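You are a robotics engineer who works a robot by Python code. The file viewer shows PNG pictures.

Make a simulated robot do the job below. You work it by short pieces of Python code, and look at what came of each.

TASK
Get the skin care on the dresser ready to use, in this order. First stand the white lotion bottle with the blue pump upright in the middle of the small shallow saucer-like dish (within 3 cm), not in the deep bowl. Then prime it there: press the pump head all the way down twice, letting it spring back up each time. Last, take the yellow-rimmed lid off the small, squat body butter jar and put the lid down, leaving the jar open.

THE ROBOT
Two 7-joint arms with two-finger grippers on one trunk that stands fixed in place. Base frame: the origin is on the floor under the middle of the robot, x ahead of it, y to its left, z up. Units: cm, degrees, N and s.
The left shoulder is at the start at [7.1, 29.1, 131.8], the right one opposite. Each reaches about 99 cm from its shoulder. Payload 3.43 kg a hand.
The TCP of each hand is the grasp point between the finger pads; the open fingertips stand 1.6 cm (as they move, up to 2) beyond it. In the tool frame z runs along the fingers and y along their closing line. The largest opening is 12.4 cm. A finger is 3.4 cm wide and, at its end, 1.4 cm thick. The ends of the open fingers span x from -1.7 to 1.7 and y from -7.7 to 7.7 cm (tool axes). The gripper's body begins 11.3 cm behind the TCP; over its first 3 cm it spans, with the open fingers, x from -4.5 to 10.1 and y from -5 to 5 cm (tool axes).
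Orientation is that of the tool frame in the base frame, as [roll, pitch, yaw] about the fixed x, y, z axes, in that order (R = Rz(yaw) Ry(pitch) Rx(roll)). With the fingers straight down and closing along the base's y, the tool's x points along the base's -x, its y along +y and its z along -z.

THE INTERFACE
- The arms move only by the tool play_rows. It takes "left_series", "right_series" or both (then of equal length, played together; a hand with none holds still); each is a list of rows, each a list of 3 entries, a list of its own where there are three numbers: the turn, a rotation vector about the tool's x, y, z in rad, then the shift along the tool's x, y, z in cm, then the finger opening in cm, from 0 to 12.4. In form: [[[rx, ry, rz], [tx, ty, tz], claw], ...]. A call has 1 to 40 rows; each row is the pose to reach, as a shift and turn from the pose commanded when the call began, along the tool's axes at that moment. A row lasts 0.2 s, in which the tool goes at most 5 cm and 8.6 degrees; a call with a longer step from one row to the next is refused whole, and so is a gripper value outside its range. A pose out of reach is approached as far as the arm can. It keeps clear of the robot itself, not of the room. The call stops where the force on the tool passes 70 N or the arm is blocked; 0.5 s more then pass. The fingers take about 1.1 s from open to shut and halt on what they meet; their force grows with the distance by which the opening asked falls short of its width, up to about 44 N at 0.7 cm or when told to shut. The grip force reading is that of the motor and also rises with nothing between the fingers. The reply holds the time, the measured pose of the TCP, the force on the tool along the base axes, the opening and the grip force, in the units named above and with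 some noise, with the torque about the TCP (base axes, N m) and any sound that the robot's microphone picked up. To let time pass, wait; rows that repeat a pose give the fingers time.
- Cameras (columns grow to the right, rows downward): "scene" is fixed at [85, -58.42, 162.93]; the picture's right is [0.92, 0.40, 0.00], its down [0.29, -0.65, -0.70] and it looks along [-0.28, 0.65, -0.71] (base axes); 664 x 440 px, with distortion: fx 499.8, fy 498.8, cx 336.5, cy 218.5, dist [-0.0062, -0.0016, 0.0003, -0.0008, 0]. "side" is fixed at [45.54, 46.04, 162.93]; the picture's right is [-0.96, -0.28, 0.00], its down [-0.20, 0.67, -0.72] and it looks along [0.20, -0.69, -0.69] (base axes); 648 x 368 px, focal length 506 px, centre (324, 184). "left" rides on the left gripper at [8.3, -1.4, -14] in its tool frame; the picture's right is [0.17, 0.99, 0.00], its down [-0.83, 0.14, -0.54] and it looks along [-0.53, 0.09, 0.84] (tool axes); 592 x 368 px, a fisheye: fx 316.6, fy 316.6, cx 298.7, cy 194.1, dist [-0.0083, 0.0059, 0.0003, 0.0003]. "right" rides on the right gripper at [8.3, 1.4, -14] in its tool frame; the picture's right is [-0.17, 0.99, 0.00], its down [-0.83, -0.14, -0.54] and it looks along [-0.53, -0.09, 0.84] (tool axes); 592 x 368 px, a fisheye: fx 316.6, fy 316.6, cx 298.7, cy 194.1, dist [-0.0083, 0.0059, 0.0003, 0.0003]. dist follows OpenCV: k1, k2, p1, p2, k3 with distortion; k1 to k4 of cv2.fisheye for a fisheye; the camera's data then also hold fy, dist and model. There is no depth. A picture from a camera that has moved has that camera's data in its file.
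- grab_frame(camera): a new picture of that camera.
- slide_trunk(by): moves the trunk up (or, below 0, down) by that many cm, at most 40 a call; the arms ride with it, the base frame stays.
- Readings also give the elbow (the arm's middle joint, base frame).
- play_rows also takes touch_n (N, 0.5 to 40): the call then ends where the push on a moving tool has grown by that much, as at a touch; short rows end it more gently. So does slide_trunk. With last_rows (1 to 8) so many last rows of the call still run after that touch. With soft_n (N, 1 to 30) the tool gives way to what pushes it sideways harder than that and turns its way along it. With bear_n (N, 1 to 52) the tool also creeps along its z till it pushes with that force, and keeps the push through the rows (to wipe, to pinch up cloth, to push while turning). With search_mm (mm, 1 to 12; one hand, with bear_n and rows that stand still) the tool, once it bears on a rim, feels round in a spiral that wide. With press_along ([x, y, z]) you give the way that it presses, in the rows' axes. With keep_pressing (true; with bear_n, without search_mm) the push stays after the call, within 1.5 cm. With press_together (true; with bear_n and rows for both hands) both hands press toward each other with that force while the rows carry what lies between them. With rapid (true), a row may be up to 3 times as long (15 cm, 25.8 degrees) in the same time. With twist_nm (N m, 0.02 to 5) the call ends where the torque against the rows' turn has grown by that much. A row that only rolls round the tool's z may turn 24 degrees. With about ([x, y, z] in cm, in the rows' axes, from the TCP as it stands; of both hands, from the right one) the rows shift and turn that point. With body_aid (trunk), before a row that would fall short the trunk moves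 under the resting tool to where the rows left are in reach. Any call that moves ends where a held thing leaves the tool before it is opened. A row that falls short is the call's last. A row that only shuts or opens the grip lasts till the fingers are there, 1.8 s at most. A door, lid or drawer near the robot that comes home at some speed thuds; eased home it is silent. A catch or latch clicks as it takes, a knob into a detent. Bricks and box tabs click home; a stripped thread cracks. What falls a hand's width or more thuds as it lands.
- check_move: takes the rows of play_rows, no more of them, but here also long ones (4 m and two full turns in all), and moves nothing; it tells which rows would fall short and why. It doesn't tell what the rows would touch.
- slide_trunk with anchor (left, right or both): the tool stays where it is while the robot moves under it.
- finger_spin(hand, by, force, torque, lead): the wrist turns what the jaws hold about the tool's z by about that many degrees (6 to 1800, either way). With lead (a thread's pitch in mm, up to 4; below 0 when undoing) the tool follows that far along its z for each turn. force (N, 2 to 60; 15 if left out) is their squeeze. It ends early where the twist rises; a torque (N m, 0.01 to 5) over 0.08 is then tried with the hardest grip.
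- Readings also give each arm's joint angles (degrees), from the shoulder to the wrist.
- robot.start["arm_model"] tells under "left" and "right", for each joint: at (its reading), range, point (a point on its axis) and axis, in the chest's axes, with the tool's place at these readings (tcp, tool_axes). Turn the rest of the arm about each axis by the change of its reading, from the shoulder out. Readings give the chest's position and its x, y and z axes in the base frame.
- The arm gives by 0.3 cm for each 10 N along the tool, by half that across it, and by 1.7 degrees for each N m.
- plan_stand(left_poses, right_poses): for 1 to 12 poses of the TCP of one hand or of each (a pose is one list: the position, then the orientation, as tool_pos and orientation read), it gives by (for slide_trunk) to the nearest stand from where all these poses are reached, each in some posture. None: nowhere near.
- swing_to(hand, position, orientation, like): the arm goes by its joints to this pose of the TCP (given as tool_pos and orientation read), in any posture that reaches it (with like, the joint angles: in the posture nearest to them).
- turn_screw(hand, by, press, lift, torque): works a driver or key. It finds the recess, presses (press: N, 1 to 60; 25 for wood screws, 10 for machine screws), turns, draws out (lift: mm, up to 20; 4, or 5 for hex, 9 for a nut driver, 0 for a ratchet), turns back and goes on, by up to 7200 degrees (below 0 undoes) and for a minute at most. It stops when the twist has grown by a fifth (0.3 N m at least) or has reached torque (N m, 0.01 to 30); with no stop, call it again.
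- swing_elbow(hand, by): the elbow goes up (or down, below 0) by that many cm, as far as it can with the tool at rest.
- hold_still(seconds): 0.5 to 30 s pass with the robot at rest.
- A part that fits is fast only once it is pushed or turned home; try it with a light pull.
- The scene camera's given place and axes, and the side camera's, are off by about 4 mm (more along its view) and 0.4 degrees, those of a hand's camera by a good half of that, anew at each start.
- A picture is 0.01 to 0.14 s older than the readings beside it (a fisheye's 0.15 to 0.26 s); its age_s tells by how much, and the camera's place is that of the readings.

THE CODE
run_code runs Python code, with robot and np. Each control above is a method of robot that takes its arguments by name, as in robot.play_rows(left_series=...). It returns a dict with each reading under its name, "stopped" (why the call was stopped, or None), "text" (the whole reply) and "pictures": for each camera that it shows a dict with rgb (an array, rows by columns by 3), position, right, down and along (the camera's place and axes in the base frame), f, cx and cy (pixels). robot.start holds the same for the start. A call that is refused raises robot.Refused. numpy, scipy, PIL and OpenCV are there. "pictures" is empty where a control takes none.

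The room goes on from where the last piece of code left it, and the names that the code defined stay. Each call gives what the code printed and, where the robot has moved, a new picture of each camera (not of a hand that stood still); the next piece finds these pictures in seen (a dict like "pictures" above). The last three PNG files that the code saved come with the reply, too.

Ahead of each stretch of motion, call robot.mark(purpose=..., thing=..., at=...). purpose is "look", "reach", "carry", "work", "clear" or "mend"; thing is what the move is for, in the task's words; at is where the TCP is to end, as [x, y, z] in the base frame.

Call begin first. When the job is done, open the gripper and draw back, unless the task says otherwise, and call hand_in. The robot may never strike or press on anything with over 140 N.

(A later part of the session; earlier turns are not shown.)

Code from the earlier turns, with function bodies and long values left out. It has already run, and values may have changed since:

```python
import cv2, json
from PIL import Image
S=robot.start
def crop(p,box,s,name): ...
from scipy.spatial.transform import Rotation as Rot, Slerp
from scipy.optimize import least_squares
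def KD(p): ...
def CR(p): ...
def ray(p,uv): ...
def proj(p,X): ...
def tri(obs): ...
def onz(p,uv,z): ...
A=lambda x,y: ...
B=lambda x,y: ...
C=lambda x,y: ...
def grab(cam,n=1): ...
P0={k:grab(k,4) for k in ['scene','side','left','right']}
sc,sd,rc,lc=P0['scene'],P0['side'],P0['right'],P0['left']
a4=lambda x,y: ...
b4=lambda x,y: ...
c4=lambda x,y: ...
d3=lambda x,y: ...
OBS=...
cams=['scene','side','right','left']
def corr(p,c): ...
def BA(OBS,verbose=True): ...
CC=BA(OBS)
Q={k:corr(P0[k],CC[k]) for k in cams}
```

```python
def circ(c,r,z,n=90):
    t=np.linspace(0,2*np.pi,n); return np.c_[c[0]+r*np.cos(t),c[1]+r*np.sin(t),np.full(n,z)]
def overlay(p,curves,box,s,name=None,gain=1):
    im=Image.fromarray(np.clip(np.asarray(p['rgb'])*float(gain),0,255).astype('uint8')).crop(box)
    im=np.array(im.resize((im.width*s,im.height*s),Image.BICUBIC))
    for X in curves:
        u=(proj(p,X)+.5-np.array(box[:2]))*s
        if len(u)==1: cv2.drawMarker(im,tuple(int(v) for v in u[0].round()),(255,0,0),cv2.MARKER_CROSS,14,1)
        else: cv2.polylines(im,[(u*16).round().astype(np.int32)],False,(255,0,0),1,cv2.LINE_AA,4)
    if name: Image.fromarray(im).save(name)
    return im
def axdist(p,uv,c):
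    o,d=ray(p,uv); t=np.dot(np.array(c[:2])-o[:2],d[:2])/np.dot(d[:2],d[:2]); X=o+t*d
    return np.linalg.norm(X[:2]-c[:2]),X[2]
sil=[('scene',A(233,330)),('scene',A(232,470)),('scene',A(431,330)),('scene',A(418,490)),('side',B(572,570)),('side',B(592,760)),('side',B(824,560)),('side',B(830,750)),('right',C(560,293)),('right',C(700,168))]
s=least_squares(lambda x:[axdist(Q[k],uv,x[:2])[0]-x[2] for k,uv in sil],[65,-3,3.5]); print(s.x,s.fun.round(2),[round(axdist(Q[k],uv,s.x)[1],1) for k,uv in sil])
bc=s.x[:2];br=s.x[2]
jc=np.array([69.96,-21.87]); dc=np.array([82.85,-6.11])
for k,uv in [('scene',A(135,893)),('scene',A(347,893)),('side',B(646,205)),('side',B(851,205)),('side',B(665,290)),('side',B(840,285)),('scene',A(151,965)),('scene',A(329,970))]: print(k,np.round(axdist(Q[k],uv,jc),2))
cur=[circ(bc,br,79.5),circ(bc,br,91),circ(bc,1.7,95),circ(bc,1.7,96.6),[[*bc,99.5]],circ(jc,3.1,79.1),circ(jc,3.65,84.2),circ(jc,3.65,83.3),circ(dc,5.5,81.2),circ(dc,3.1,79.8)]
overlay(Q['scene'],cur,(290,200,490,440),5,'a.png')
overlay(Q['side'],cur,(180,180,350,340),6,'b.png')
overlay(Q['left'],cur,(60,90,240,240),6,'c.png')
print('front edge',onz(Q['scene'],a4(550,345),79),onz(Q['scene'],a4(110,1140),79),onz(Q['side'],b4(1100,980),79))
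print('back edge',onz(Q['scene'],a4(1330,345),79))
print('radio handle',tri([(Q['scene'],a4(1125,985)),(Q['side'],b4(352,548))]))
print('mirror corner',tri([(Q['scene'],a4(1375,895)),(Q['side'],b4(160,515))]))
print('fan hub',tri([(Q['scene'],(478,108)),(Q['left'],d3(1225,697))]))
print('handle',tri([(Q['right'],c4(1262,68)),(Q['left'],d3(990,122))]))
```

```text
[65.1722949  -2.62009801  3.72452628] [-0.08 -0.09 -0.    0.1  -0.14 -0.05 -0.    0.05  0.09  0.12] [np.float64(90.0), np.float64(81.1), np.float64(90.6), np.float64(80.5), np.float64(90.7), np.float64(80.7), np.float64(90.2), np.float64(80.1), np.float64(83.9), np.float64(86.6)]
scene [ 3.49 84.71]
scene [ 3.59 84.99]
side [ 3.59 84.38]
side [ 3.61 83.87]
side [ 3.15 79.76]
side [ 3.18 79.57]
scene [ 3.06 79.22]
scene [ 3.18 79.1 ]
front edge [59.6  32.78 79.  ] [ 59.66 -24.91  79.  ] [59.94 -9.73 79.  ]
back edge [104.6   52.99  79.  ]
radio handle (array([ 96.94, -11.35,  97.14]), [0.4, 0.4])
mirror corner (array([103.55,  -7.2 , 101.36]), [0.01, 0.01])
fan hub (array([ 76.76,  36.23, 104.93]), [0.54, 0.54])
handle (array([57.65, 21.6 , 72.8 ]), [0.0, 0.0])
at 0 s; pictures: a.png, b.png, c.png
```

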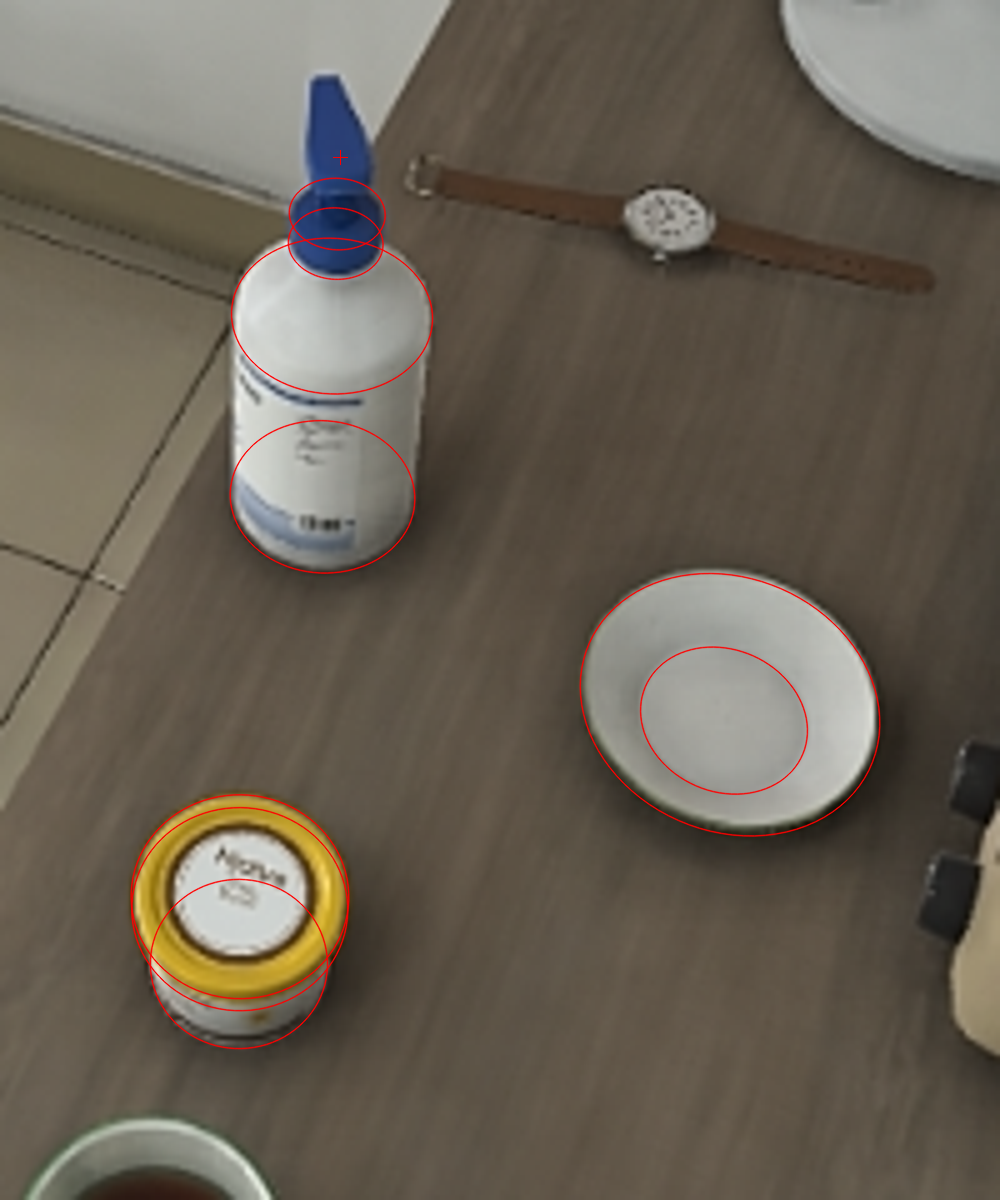

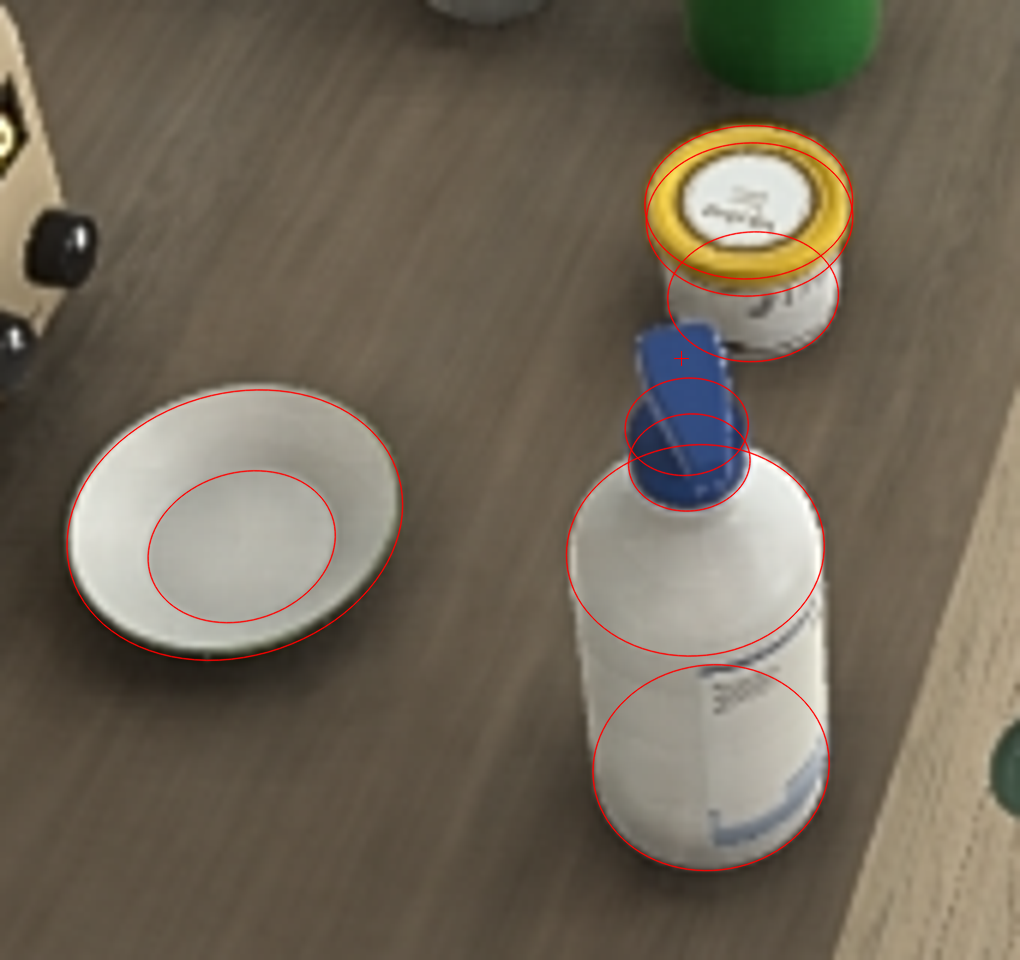

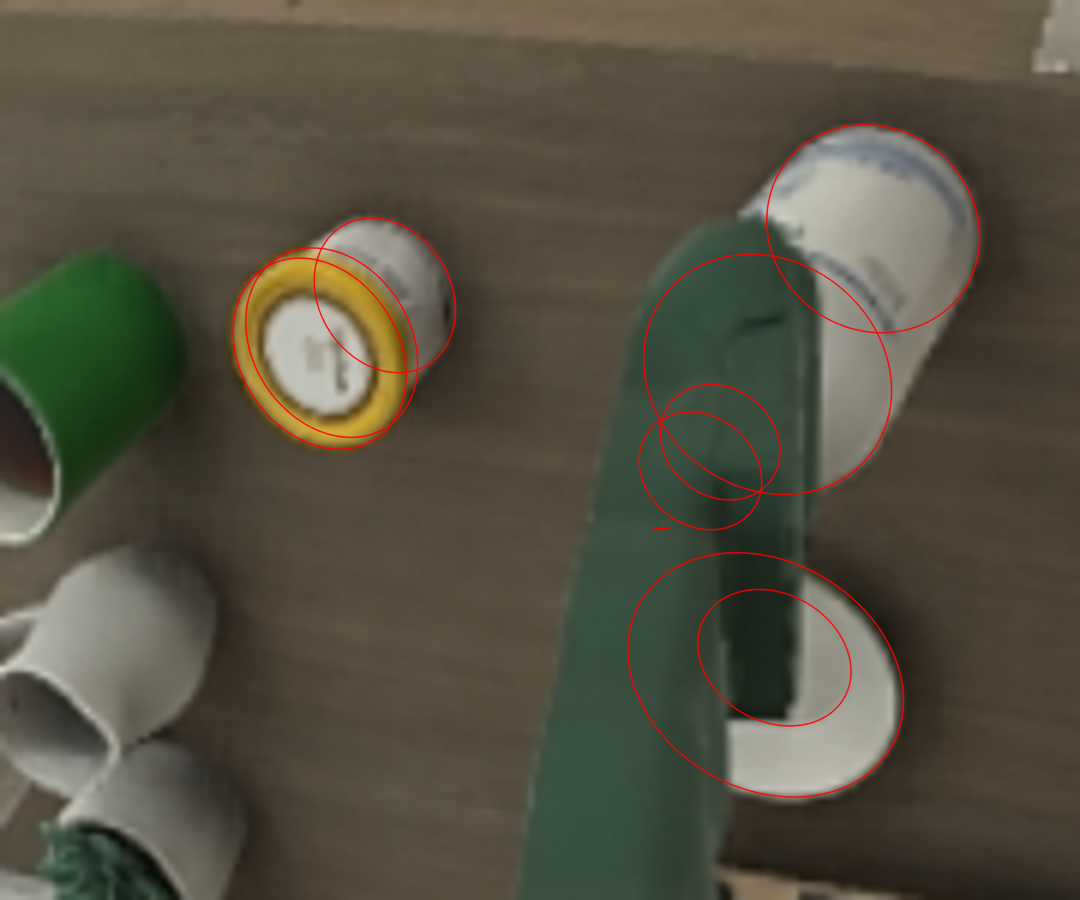

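```python
def Rdir(az,tilt,camup):
    a,t=np.radians([az,tilt]); z=np.array([np.cos(a)*np.cos(t),np.sin(a)*np.cos(t),-np.sin(t)])
    y=np.array([-np.sin(a),np.cos(a),0])*(-1 if camup else 1); return Rot.from_matrix(np.c_[np.cross(y,z),y,z])
eul=lambda R:[float(v) for v in R.as_euler('xyz',degrees=True)]
pose=lambda p,R:[float(v) for v in p]+eul(R)
for camup in (0,1):
  for tilt in (25,40):
    L=[pose([*bc,87],Rdir(-25,tilt,camup)),pose([*dc,88],Rdir(-25,tilt,camup)),pose([*jc,81],Rdir(-45,tilt,camup))]
    print(camup,tilt,robot.plan_stand(left_poses=L)['text'])
for tilt in (90,75,60):
    print(tilt,robot.plan_stand(right_poses=[pose([*dc,104],Rdir(15,tilt,0)),pose([*dc,99],Rdir(15,tilt,0)),pose([*jc,84.5],Rdir(0,90,0))])['text'])
AM=S['arm_model']
def FK(h,q,st,allp=False):
    m=AM[h]; T=np.eye(4); pts=[]
    for i in range(7):
        p=np.array(m['point'][i]); pts.append((T@np.r_[p,1])[:3])
        R=Rot.from_rotvec(np.array(m['axis'][i])*np.radians(q[i]-m['at'][i])).as_matrix()
        D=np.eye(4);D[:3,:3]=R;D[:3,3]=p-R@p; T=T@D
    Cx=np.array(st['chest axes']).T; c=np.array(st['chest position'])
    pos=c+Cx@(T@np.r_[m['tcp'],1])[:3]; R=Cx@T[:3,:3]@np.array(m['tool_axes']).T
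    if allp: return pos,R,[c+Cx@p for p in pts]
    return pos,R
for h in ('left','right'):
    print(FK(h,S[h+'_joint angles'],S,True))
```

```text
0 25 by: -20.0
0 40 by: -30.0
1 25 by: -20.0
1 40 by: -30.0
90 by: None
75 by: None
60 by: -20.0
(array([ 49.39393783,  13.96509068, 123.19412324]), array([[-1.00005116e+00, -6.44697350e-04,  3.61618110e-04],
       [-6.64017834e-04,  9.99999509e-01,  7.93012046e-04],
       [-3.62124722e-04,  7.79135853e-04, -1.00005105e+00]]), [array([  7.1638,  21.67  , 131.786 ]), array([  7.1638,  29.17  , 131.786 ]), array([ 15.54392767,  33.1924507 , 138.6226892 ]), array([ 36.38362222,  39.6339496 , 154.75638346]), array([ 44.71654242,  13.2420983 , 154.18424059]), array([ 49.38469667,  13.9481117 , 147.69666615]), array([ 49.39171818,  13.95192562, 142.19508664])])
(array([ 53.04805786, -26.19827019, 128.84546604]), array([[-1.00000037e+00, -5.89912780e-04, -3.52518017e-04],
       [-6.32836335e-04,  9.99999562e-01, -7.23735225e-04],
       [ 3.52976065e-04, -7.33381650e-04, -1.00000031e+00]]), [array([  7.1638, -21.54  , 131.786 ]), array([  7.1638, -29.03  , 131.786 ]), array([ 13.415401  , -34.26461328, 139.95875041]), array([ 30.07573119, -44.05243717, 158.99996037]), array([ 48.26128508, -23.19883581, 159.05727353]), array([ 53.05604329, -26.17808398, 153.35232674]), array([ 53.05717247, -26.18261335, 147.85074341])])
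at 0 s; pictures: scene, side
```

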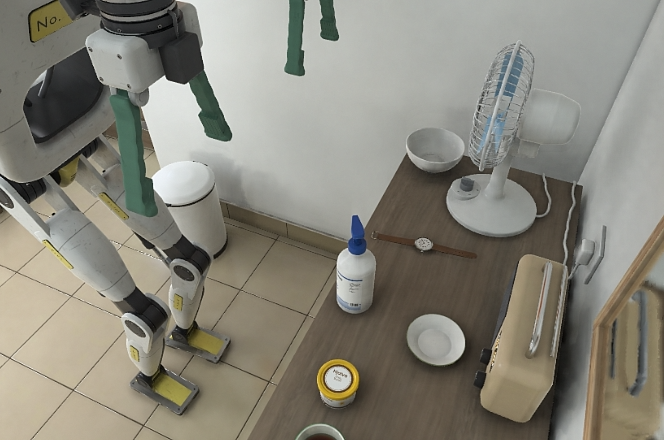

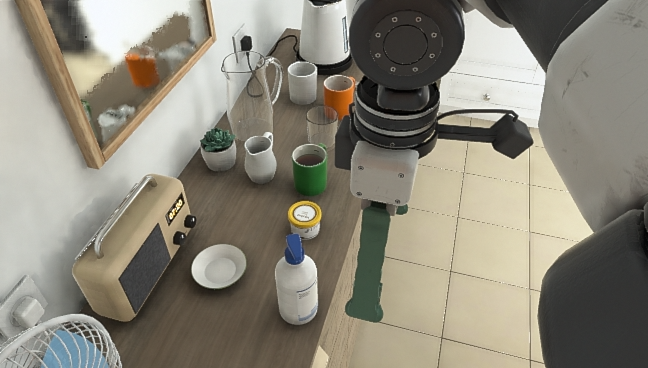

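```python
for tilt in (25,30,35,45):
  for ex in (0,2,4,6):
    L=[pose([*bc,87],Rdir(-25,tilt,1)),pose([dc[0]+ex,dc[1],87],Rdir(-25,tilt,1)),pose([dc[0]+ex,dc[1],104],Rdir(-25,tilt,1)),pose([jc[0]+ex*.7,jc[1]-ex*.7,81],Rdir(-42,min(tilt,25),1))]
    Rr=[pose([*jc,85],Rdir(0,90,0)),pose([*jc,95],Rdir(0,90,0))]
    print(tilt,ex,robot.plan_stand(left_poses=L,right_poses=Rr)['text'])
for x in (72,76,80,83):
    print(x,robot.plan_stand(right_poses=[pose([x,-22,81],Rdir(0,90,0)),pose([x,-22,88],Rdir(0,90,0))])['text'])
crop(sc,(80,0,260,230),5,'a.png')
crop(sd,(320,60,560,340),4,'b.png')
```

```text
25 0 by: -20.0
25 2 by: -20.0
25 4 by: -20.0
25 6 by: -20.0
30 0 by: -20.0
30 2 by: -20.0
30 4 by: -20.0
30 6 by: -20.0
35 0 by: -20.0
35 2 by: -20.0
35 4 by: -20.0
35 6 by: -20.0
45 0 by: -20.0
45 2 by: -20.0
45 4 by: -20.0
45 6 by: -20.0
72 by: -30.0
76 by: -30.0
80 by: None
83 by: None
at 0 s; pictures: scene, side, a.png, b.png
```

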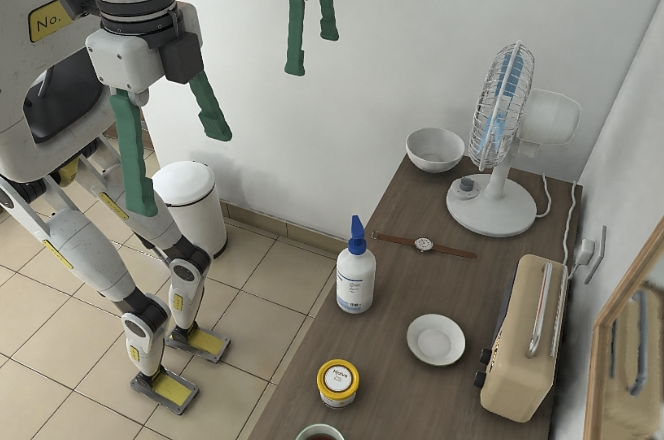

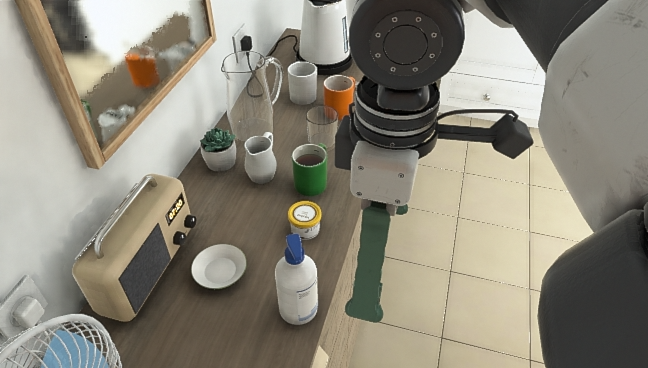

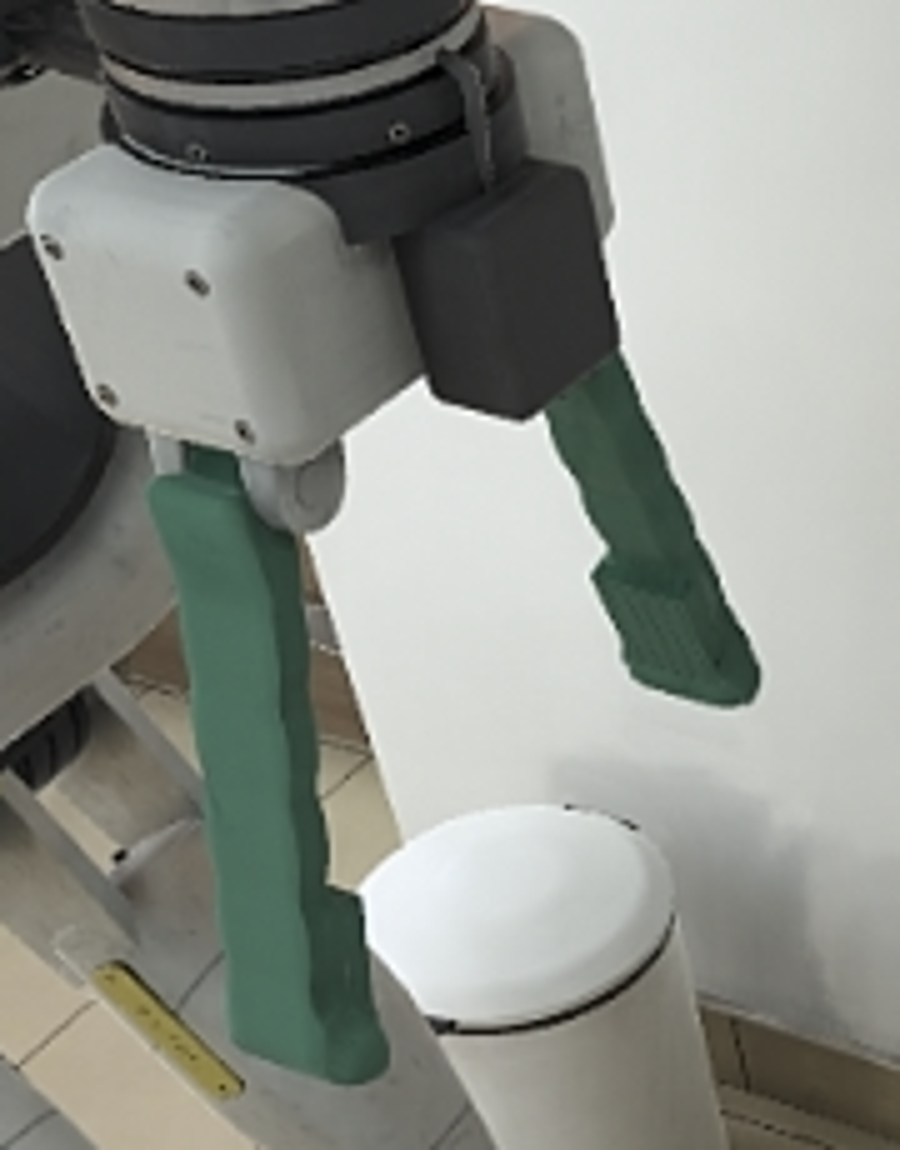

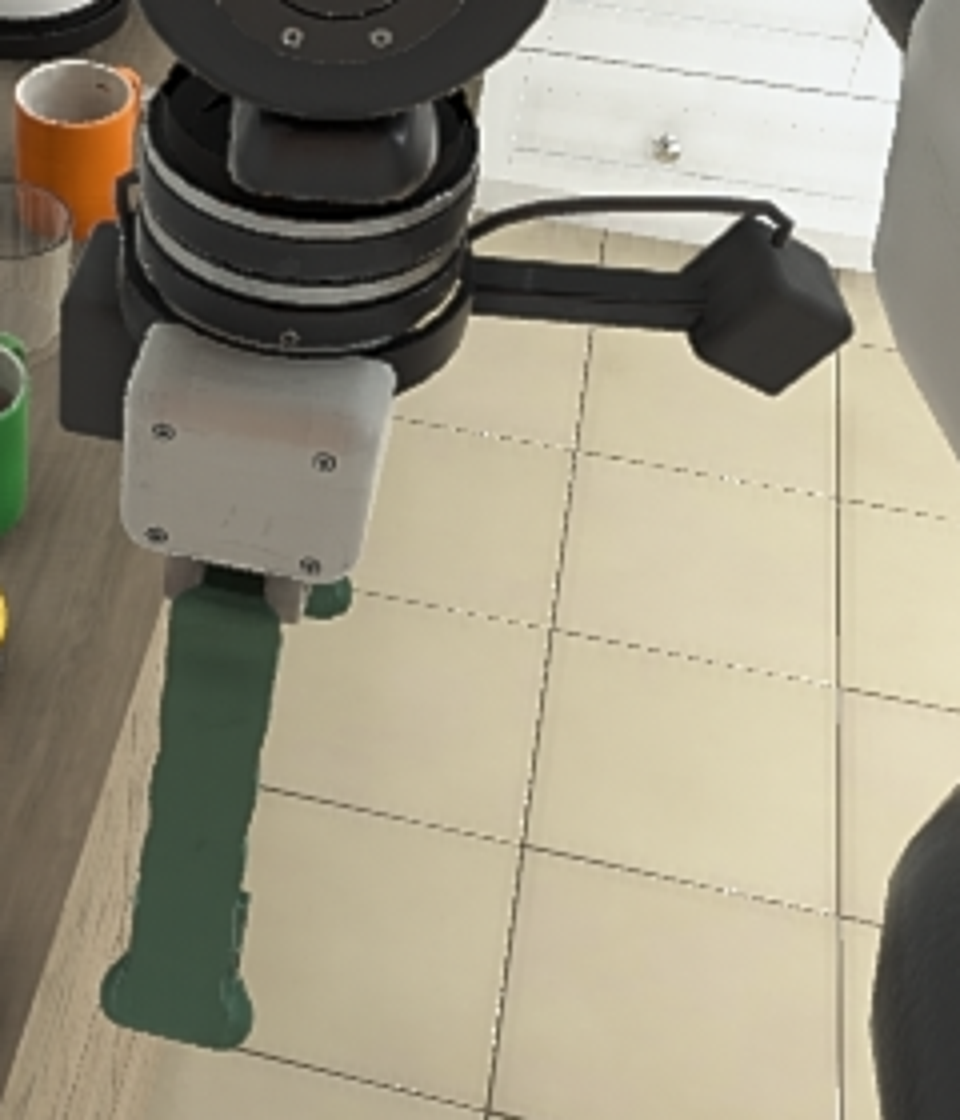

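```python
def tool(st,h): return np.array(st[h+'_tool_pos'],float),Rot.from_euler('xyz',st[h+'_orientation'],degrees=True)
def intool(X,st,h):
    p,R=tool(st,h); return R.inv().apply(np.array(X)-p).round(2)
def fromtool(X,st,h):
    p,R=tool(st,h); return R.apply(np.array(X,float))+p
e=lambda x,y:(80+x/5-.5,y/5-.5)
X,r=tri([(Q['scene'],e(592,572)),(Q['right'],c4(957,693))]); print(intool(X,S,'right'),r)
def ontoolx(p,uv,x,st,h):
    o,d=ray(p,uv); pp,R=tool(st,h); o=R.inv().apply(o-pp); d=R.inv().apply(d); return (o+d*(x-o[0])/d[0]).round(2)
for uv in [(592,572),(630,678),(608,550),(548,410)]: print(uv,ontoolx(Q['scene'],e(*uv),1.1,S,'right'))
for uv in [(575,448),(548,448),(583,350),(588,250),(560,200),(545,340),(535,720)]: print(uv,ontoolx(Q['left'],d3(*uv),1.1,S,'left'))
for uv in [(1218,538),(1250,540),(1208,430),(1290,430),(1280,315),(1240,340)]: print(uv,ontoolx(Q['left'],d3(*uv),1.1,S,'left'))
overlay(lc,[],(120,110,480,368),4,'a.png',gain=1.8)
overlay(sc,[],(270,0,350,90),10,'b.png',gain=1.6)
overlay(sc,[],(100,60,250,225),7,'c.png',gain=1.6);
```

```text
[ 0.06  4.78 -3.02] [0.43, 0.43]
(592, 572) [ 1.1   5.47 -1.93]
(630, 678) [1.1  5.95 1.31]
(608, 550) [ 1.1   6.14 -2.1 ]
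(548, 410) [ 1.1   5.23 -6.13]
(575, 448) [ 1.1  -4.38 -4.81]
(548, 448) [ 1.1  -4.71 -4.89]
(583, 350) [ 1.1  -4.94 -2.5 ]
(588, 250) [ 1.1  -5.85  0.83]
(560, 200) [ 1.1  -7.08  2.94]
(545, 340) [ 1.1  -5.57 -2.37]
(535, 720) [ 1.1  -3.67 -8.93]
(1218, 538) [ 1.1   3.93 -4.9 ]
(1250, 540) [ 1.1   4.43 -4.87]
(1208, 430) [ 1.1   4.55 -2.22]
(1290, 430) [ 1.1   6.2  -1.83]
(1280, 315) [1.1  7.8  2.86]
(1240, 340) [1.1  6.29 1.26]
at 0 s; pictures: a.png, b.png, c.png
```

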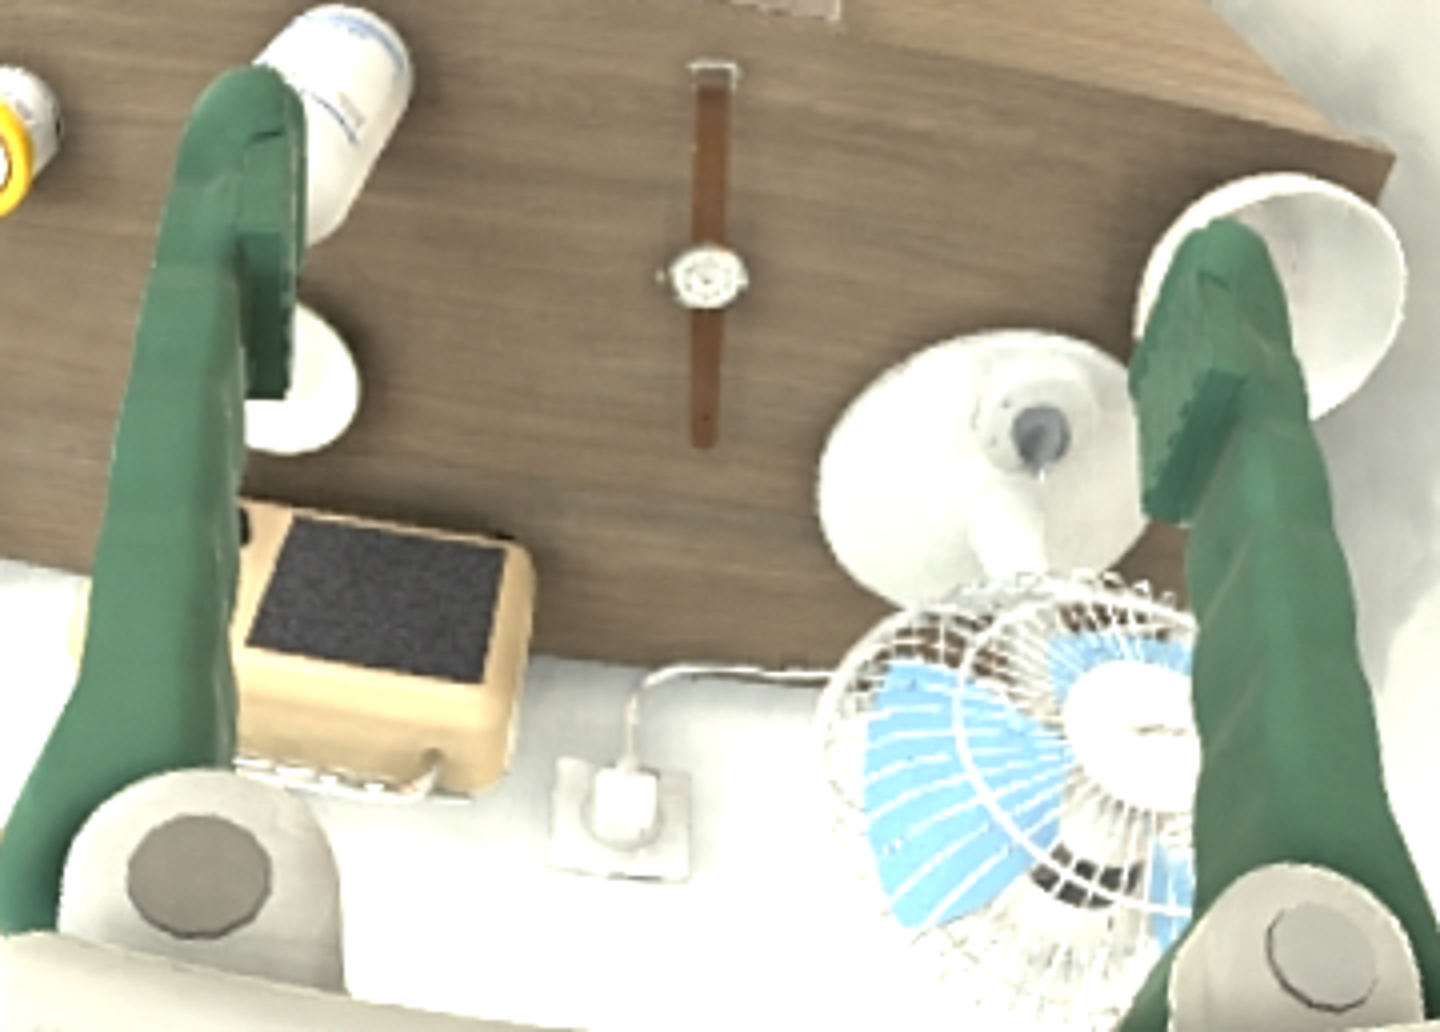

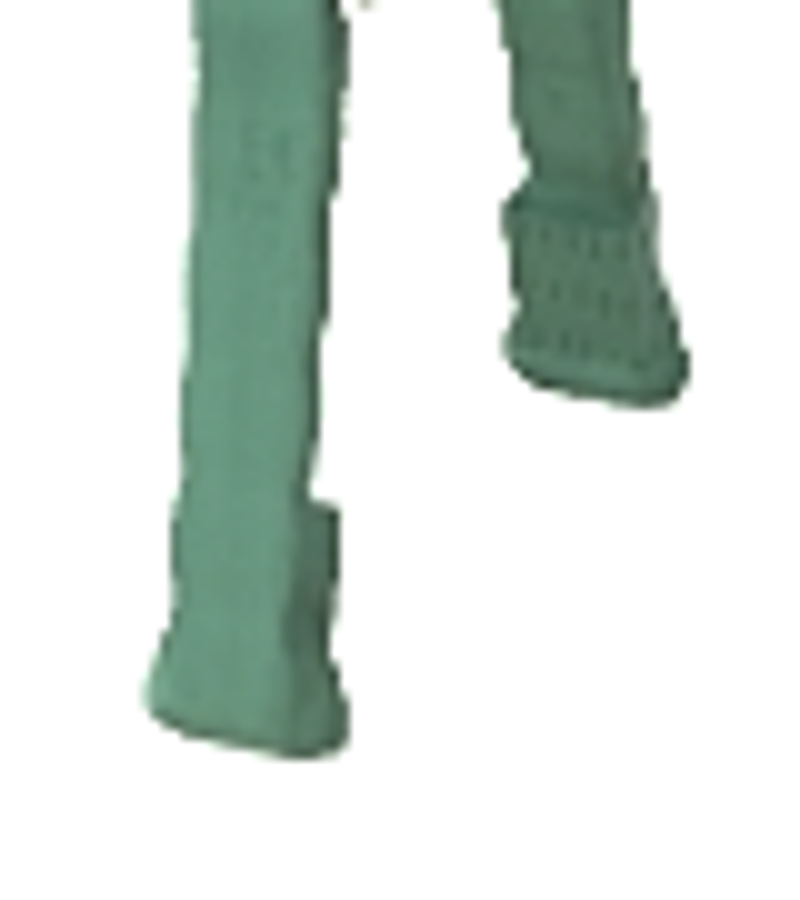

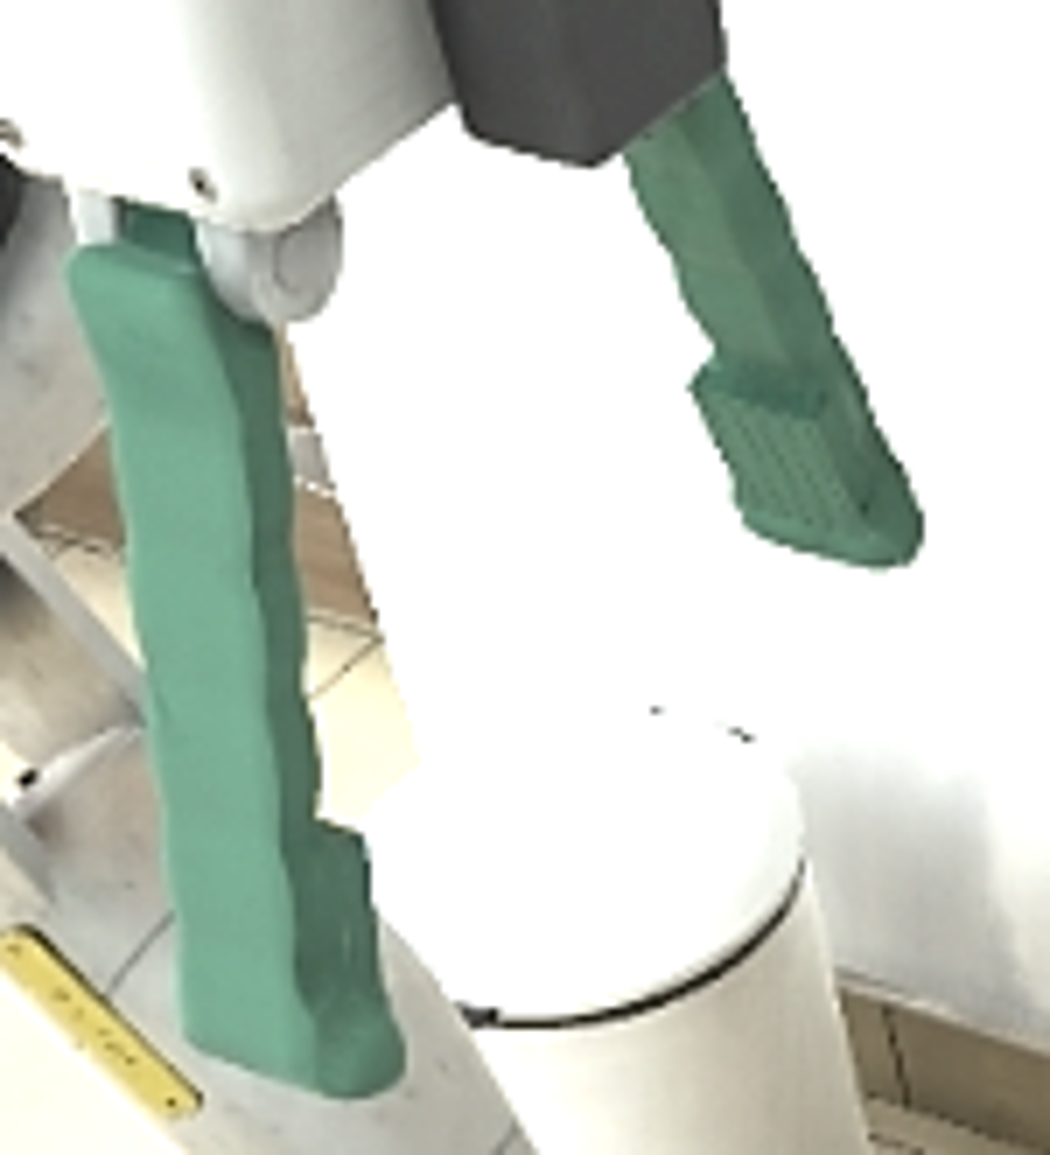

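```python
BOT="white lotion bottle with the blue pump"
robot.mark(purpose="reach",thing=BOT,at=[49.3,13.9,97.3])
st=robot.slide_trunk(by=-26)
print(st['text'])
```

```text
time: 3.8
left_tool_pos: [51.07, 14.01, 89.22]
left_orientation: [-179.7, -12.1, 179.8]
left_contact_force: [0.4, -0.7, 1.2]
left_torque: [0.02, 0.0, 0.0]
left_opening: 12.41
left_gripper_force: 0.1
left_joint angles: [157.0, 20.9, -101.0, 105.2, -84.0, 36.2, 172.5]
left_elbow: [45.8, 39.96, 122.32]
right_tool_pos: [56.01, -26.2, 93.03]
right_orientation: [179.9, -12.7, -179.8]
right_contact_force: [0.0, -0.8, 0.1]
right_torque: [-0.01, -0.05, 0.03]
right_opening: 12.38
right_gripper_force: 0.0
right_joint angles: [169.8, 27.5, -120.8, 96.8, -83.6, 44.5, 148.9]
right_elbow: [40.62, -44.14, 127.56]
trunk travel left (down, up): [-21.3, 37.8]
chest position: [10.65, -0.04, 107.41]
chest axes: [[0.7677, 0.0001, -0.6408], [0.0, 1.0, 0.0001], [0.6408, -0.0001, 0.7677]]
the left hand was carried 1.8 cm aside
the right hand was carried 3.0 cm aside
at 4 s; pictures: scene, right, left, side
```

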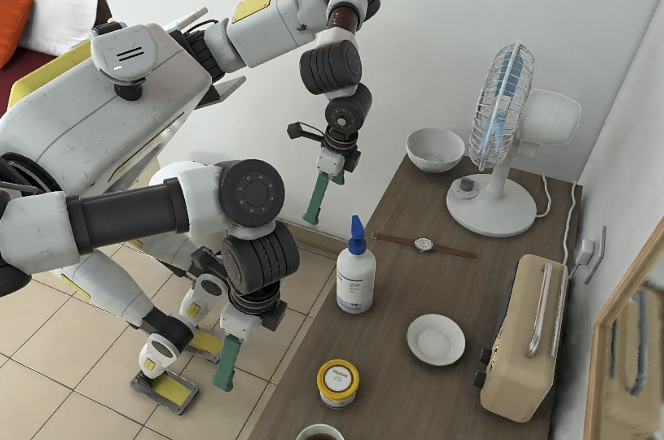

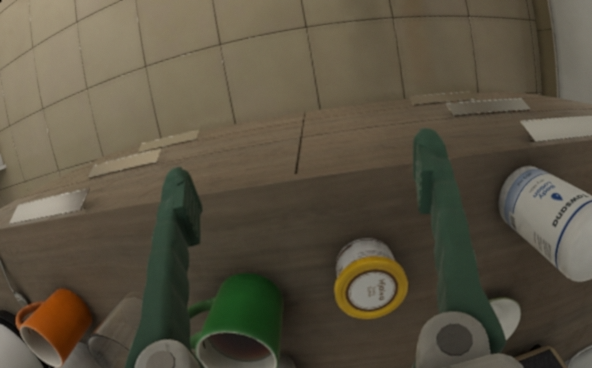

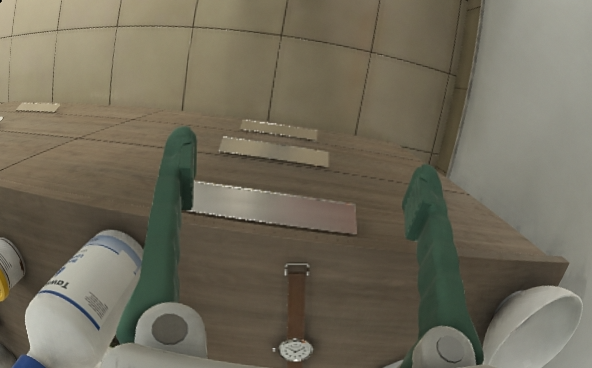

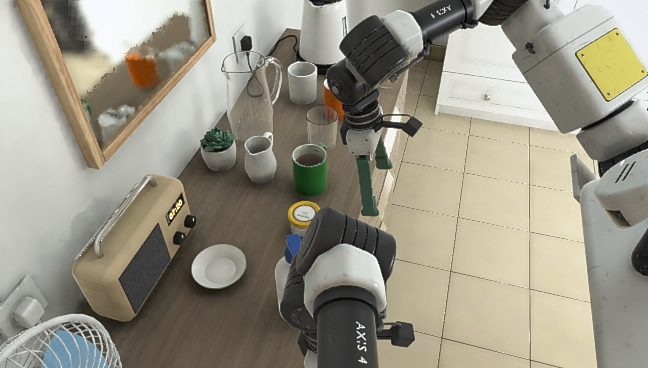

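```python
P1=dict(seen); st1=st
def IK(h,p,R,q0,st,w=0.01,qref=None):
    rg=np.array(AM[h]['range']); q0=np.clip(q0,rg[:,0]+.01,rg[:,1]-.01); qref=q0 if qref is None else np.array(qref)
    def res(q):
        pp,RR=FK(h,q,st); return np.r_[pp-p,Rot.from_matrix(RR@R.as_matrix().T).as_rotvec()*40,w*(q-qref)]
    s=least_squares(res,q0,bounds=(rg[:,0],rg[:,1])); return s.x,np.linalg.norm(s.fun[:6])
AZ=-28;TI=22
Rb=Rdir(AZ,TI,1); zb=Rb.apply([0,0,1])
G=np.array([*bc,87.]); PRE=G-11*zb
print(PRE)
rng=np.random.default_rng(0); rg=np.array(AM['left']['range'])
for nm,p,R in [('pre',PRE,Rb),('dish',np.array([*dc,88]),Rb),('jar',np.array([*jc,81.3]),Rdir(-42,18,1))]:
    print(nm)
    for i in range(10):
        q,e_=IK('left',p,R,st['left_joint angles'] if i==0 else rng.uniform(rg[:,0],rg[:,1]),st,.003)
        if e_<.2: print(i,q.round(0),FK('left',q,st,True)[2][3].round(0))
def rows_from(p0,R0,path):
    return [[[float(v) for v in (R0.inv()*R).as_rotvec()],[float(v) for v in R0.inv().apply(np.array(p)-p0)],float(c)] for p,R,c in path]
pL,RL=tool(st,'left')
print(np.degrees((RL.inv()*Rb).as_rotvec()))
overlay(corr(P1['right'],CC['right']),[circ(jc,3.1,79.1),circ(jc,3.58,84.2),circ(jc,3.58,83.6),circ(bc,br,79.5),circ(bc,br,91)],(320,150,592,330),5,'a.png',1.5);
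```

```text
[56.16709262  2.16805297 91.12067253]
pre
2 [  45.  -23.  -15.  144.  -43.  -88. -160.] [18. 13. 71.]
3 [  45.  -23.  -15.  144.  -43.  -88. -160.] [18. 13. 71.]
5 [  59.    5.  -37.  143.  -11.  -89. -152.] [28. 31. 71.]
7 [  58.    3.  -35.  143.  -13.  -89. -153.] [27. 29. 70.]
8 [ 165.   -4. -122.  144.  -84.  -63.   46.] [ 44.  23. 127.]
dish
4 [ 73. -21. -16.  90.  -1. -60. 172.] [34. 15. 78.]
8 [ 73. -23. -14.  90.   1. -60. 167.] [34. 13. 78.]
9 [  85.    0.  -36.   89.  -18.  -57. -142.] [41. 27. 81.]
jar
0 [ 59. -23. -33.  91.  -1. -48. 172.] [26. 12. 74.]
1 [ 154.  -23. -147.   91.    1.  -47.  -24.] [ 45.  13. 118.]
2 [ 102.    4.  -84.   91.   -1.  -47. -112.] [46. 29. 88.]
3 [  66.  -15.  -41.   91.   -2.  -48. -172.] [30. 17. 74.]
4 [ 59. -23. -33.  91.  -1. -48. 172.] [26. 12. 74.]
6 [ 59. -23. -33.  91.  -1. -48. 172.] [26. 12. 74.]
7 [ 59. -23. -33.  91.  -1. -48. 172.] [26. 12. 74.]
[  99.21382675   17.59129826 -118.18104099]
at 4 s; pictures: a.png
```

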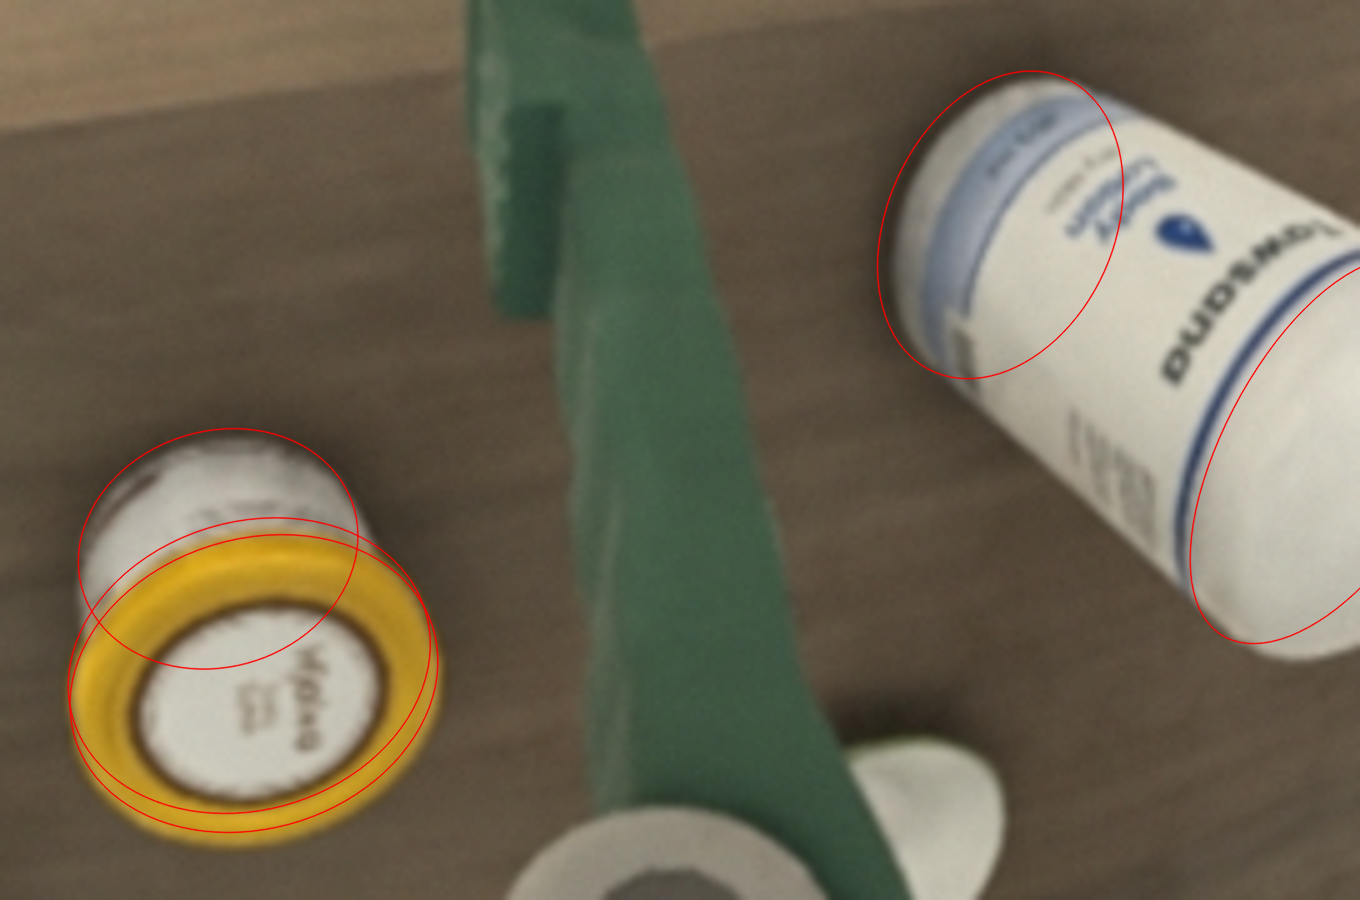

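```python
def blob_ellipse(p,uv,rad,maskfn,s=6):
    x0,y0=max(0,int(uv[0]-rad)),max(0,int(uv[1]-rad)); im=np.asarray(p['rgb'])[y0:int(uv[1]+rad),x0:int(uv[0]+rad)]
    im=cv2.resize(im,None,fx=s,fy=s,interpolation=cv2.INTER_CUBIC); m=maskfn(im.astype(float)).astype('uint8')
    cs,_=cv2.findContours(m,cv2.RETR_EXTERNAL,cv2.CHAIN_APPROX_NONE)
    pt=((uv[0]-x0+.5)*s,(uv[1]-y0+.5)*s); c=max([c for c in cs if cv2.pointPolygonTest(c,pt,False)>=0],key=cv2.contourArea)
    pts=(c.reshape(-1,2)+.5)/s-.5+[x0,y0]; return cv2.fitEllipse(pts.astype('float32')),pts
el,_=blob_ellipse(P1['right'],(372,290),32,lambda im:im[...,2]>85); print(el)
OBS['lid'].append(('right',P1['right'],el[0]))
crop(P1['left'],(180,170,380,368),6,'a.png')
crop(P0['left'],(220,70,360,230),6,'b.png')
def timing(n,ramp=3):
    v=np.ones(n); k=min(ramp,n//2)
    for i in range(k): v[i]=v[n-1-i]=min(1,(i+.7)/(k+.7))
    return np.cumsum(v)/v.sum()
def mkpath(wps,v=3.5,w=7.5,blend=0.35,ramp=3,nmin=3):
    # wps: list of (p,R,claw), first = now; corners rounded by smoothing
    ps=np.array([x[0] for x in wps],float); Rs=Rot.concatenate([x[1] for x in wps]); cl=np.array([x[2] for x in wps],float)
    d=[max(np.linalg.norm(ps[i+1]-ps[i])/v,np.degrees((Rs[i].inv()*Rs[i+1]).magnitude())/w,abs(cl[i+1]-cl[i])/2.3,1e-3) for i in range(len(wps)-1)]
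    T=np.r_[0,np.cumsum(d)]; sl=Slerp(T,Rs); n=nmin
    while np.diff(np.r_[0,timing(n,ramp)]).max()*T[-1]>1: n+=1
    out=[]
    for t in timing(n,ramp)*T[-1]:
        t=min(t,T[-1]); h=min(blend*2,t,T[-1]-t); ts=np.clip(np.linspace(t-h,t+h,9),0,T[-1])
        out.append((np.array([np.interp(ts,T,ps[:,k]).mean() for k in range(3)]),sl(ts).mean(),float(np.clip(np.interp(t,T,cl),0,12.4))))
    return out
def simik(h,path,st,every=3):
    q=np.array(st[h+'_joint angles'],float)
    for i,(p,R,c) in enumerate(path):
        q,e_=IK(h,p,R,q,st)
        if i%every==0 or i==len(path)-1: print(i,p.round(1),q.round(0),round(e_,2),FK(h,q,st,True)[2][3].round(0))
AZ=-55;TI=22
Rb=Rdir(AZ,TI,1); zb=Rb.apply([0,0,1]); G=np.array([*bc,87.2]); PRE=G-9*zb
path=mkpath([(pL,RL,12.4),(PRE,Rb,12.4)],w=8.2)
simik('left',path,st)
print(robot.check_move(left_series=rows_from(pL,RL,path))['text'])
```

```text
((371.321044921875, 290.2134704589844), (34.58238220214844, 45.95182800292969), 72.92325592041016)
0 [51.2 13.9 89.2] [ 157.   22. -101.  104.  -84.   37.  172.] 0.37 [ 45.  40. 122.]
3 [52.4 12.6 89.4] [152.  25. -99.  94. -84.  40. 172.] 3.85 [ 46.  43. 119.]
6 [54.1 10.9 89.7] [144.  27. -95.  78. -84.  46. 172.] 9.5 [ 47.  44. 115.]
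9 [55.7  9.1 89.9] [137.  25. -92.  59. -84.  51. 172.] 15.73 [ 48.  42. 110.]
12 [57.4  7.4 90.1] [ 130.   -7. -147.    2.  -84.  113.  172.] 21.19 [ 50.  23. 104.]
15 [59.1  5.6 90.4] [120.   3.  37.   2. -84. -65. 167.] 24.58 [ 50.  33. 102.]
18 [60.3  4.3 90.6] [117.   7.  19.   2. -84. -36. 172.] 27.88 [ 50.  34. 100.]
19 [60.4  4.2 90.6] [116.   7.  19.   2. -84. -34. 172.] 28.24 [ 50.  35. 100.]
left hand would fall short: row 2, 3, 4, 5, 6, 7, 8, 9, 10, 11, 12, 13, 14, 15, 16, 17, 18, 19, 20 (row 2: joint 5, 7 at its end (1 is at the shoulder); short by 0.4 cm and 4.0 degrees; another posture of the arm reaches the last pose; with body_aid the robot looks for a place from which the rows are in reach)
at 4 s; pictures: scene, side, a.png, b.png
```

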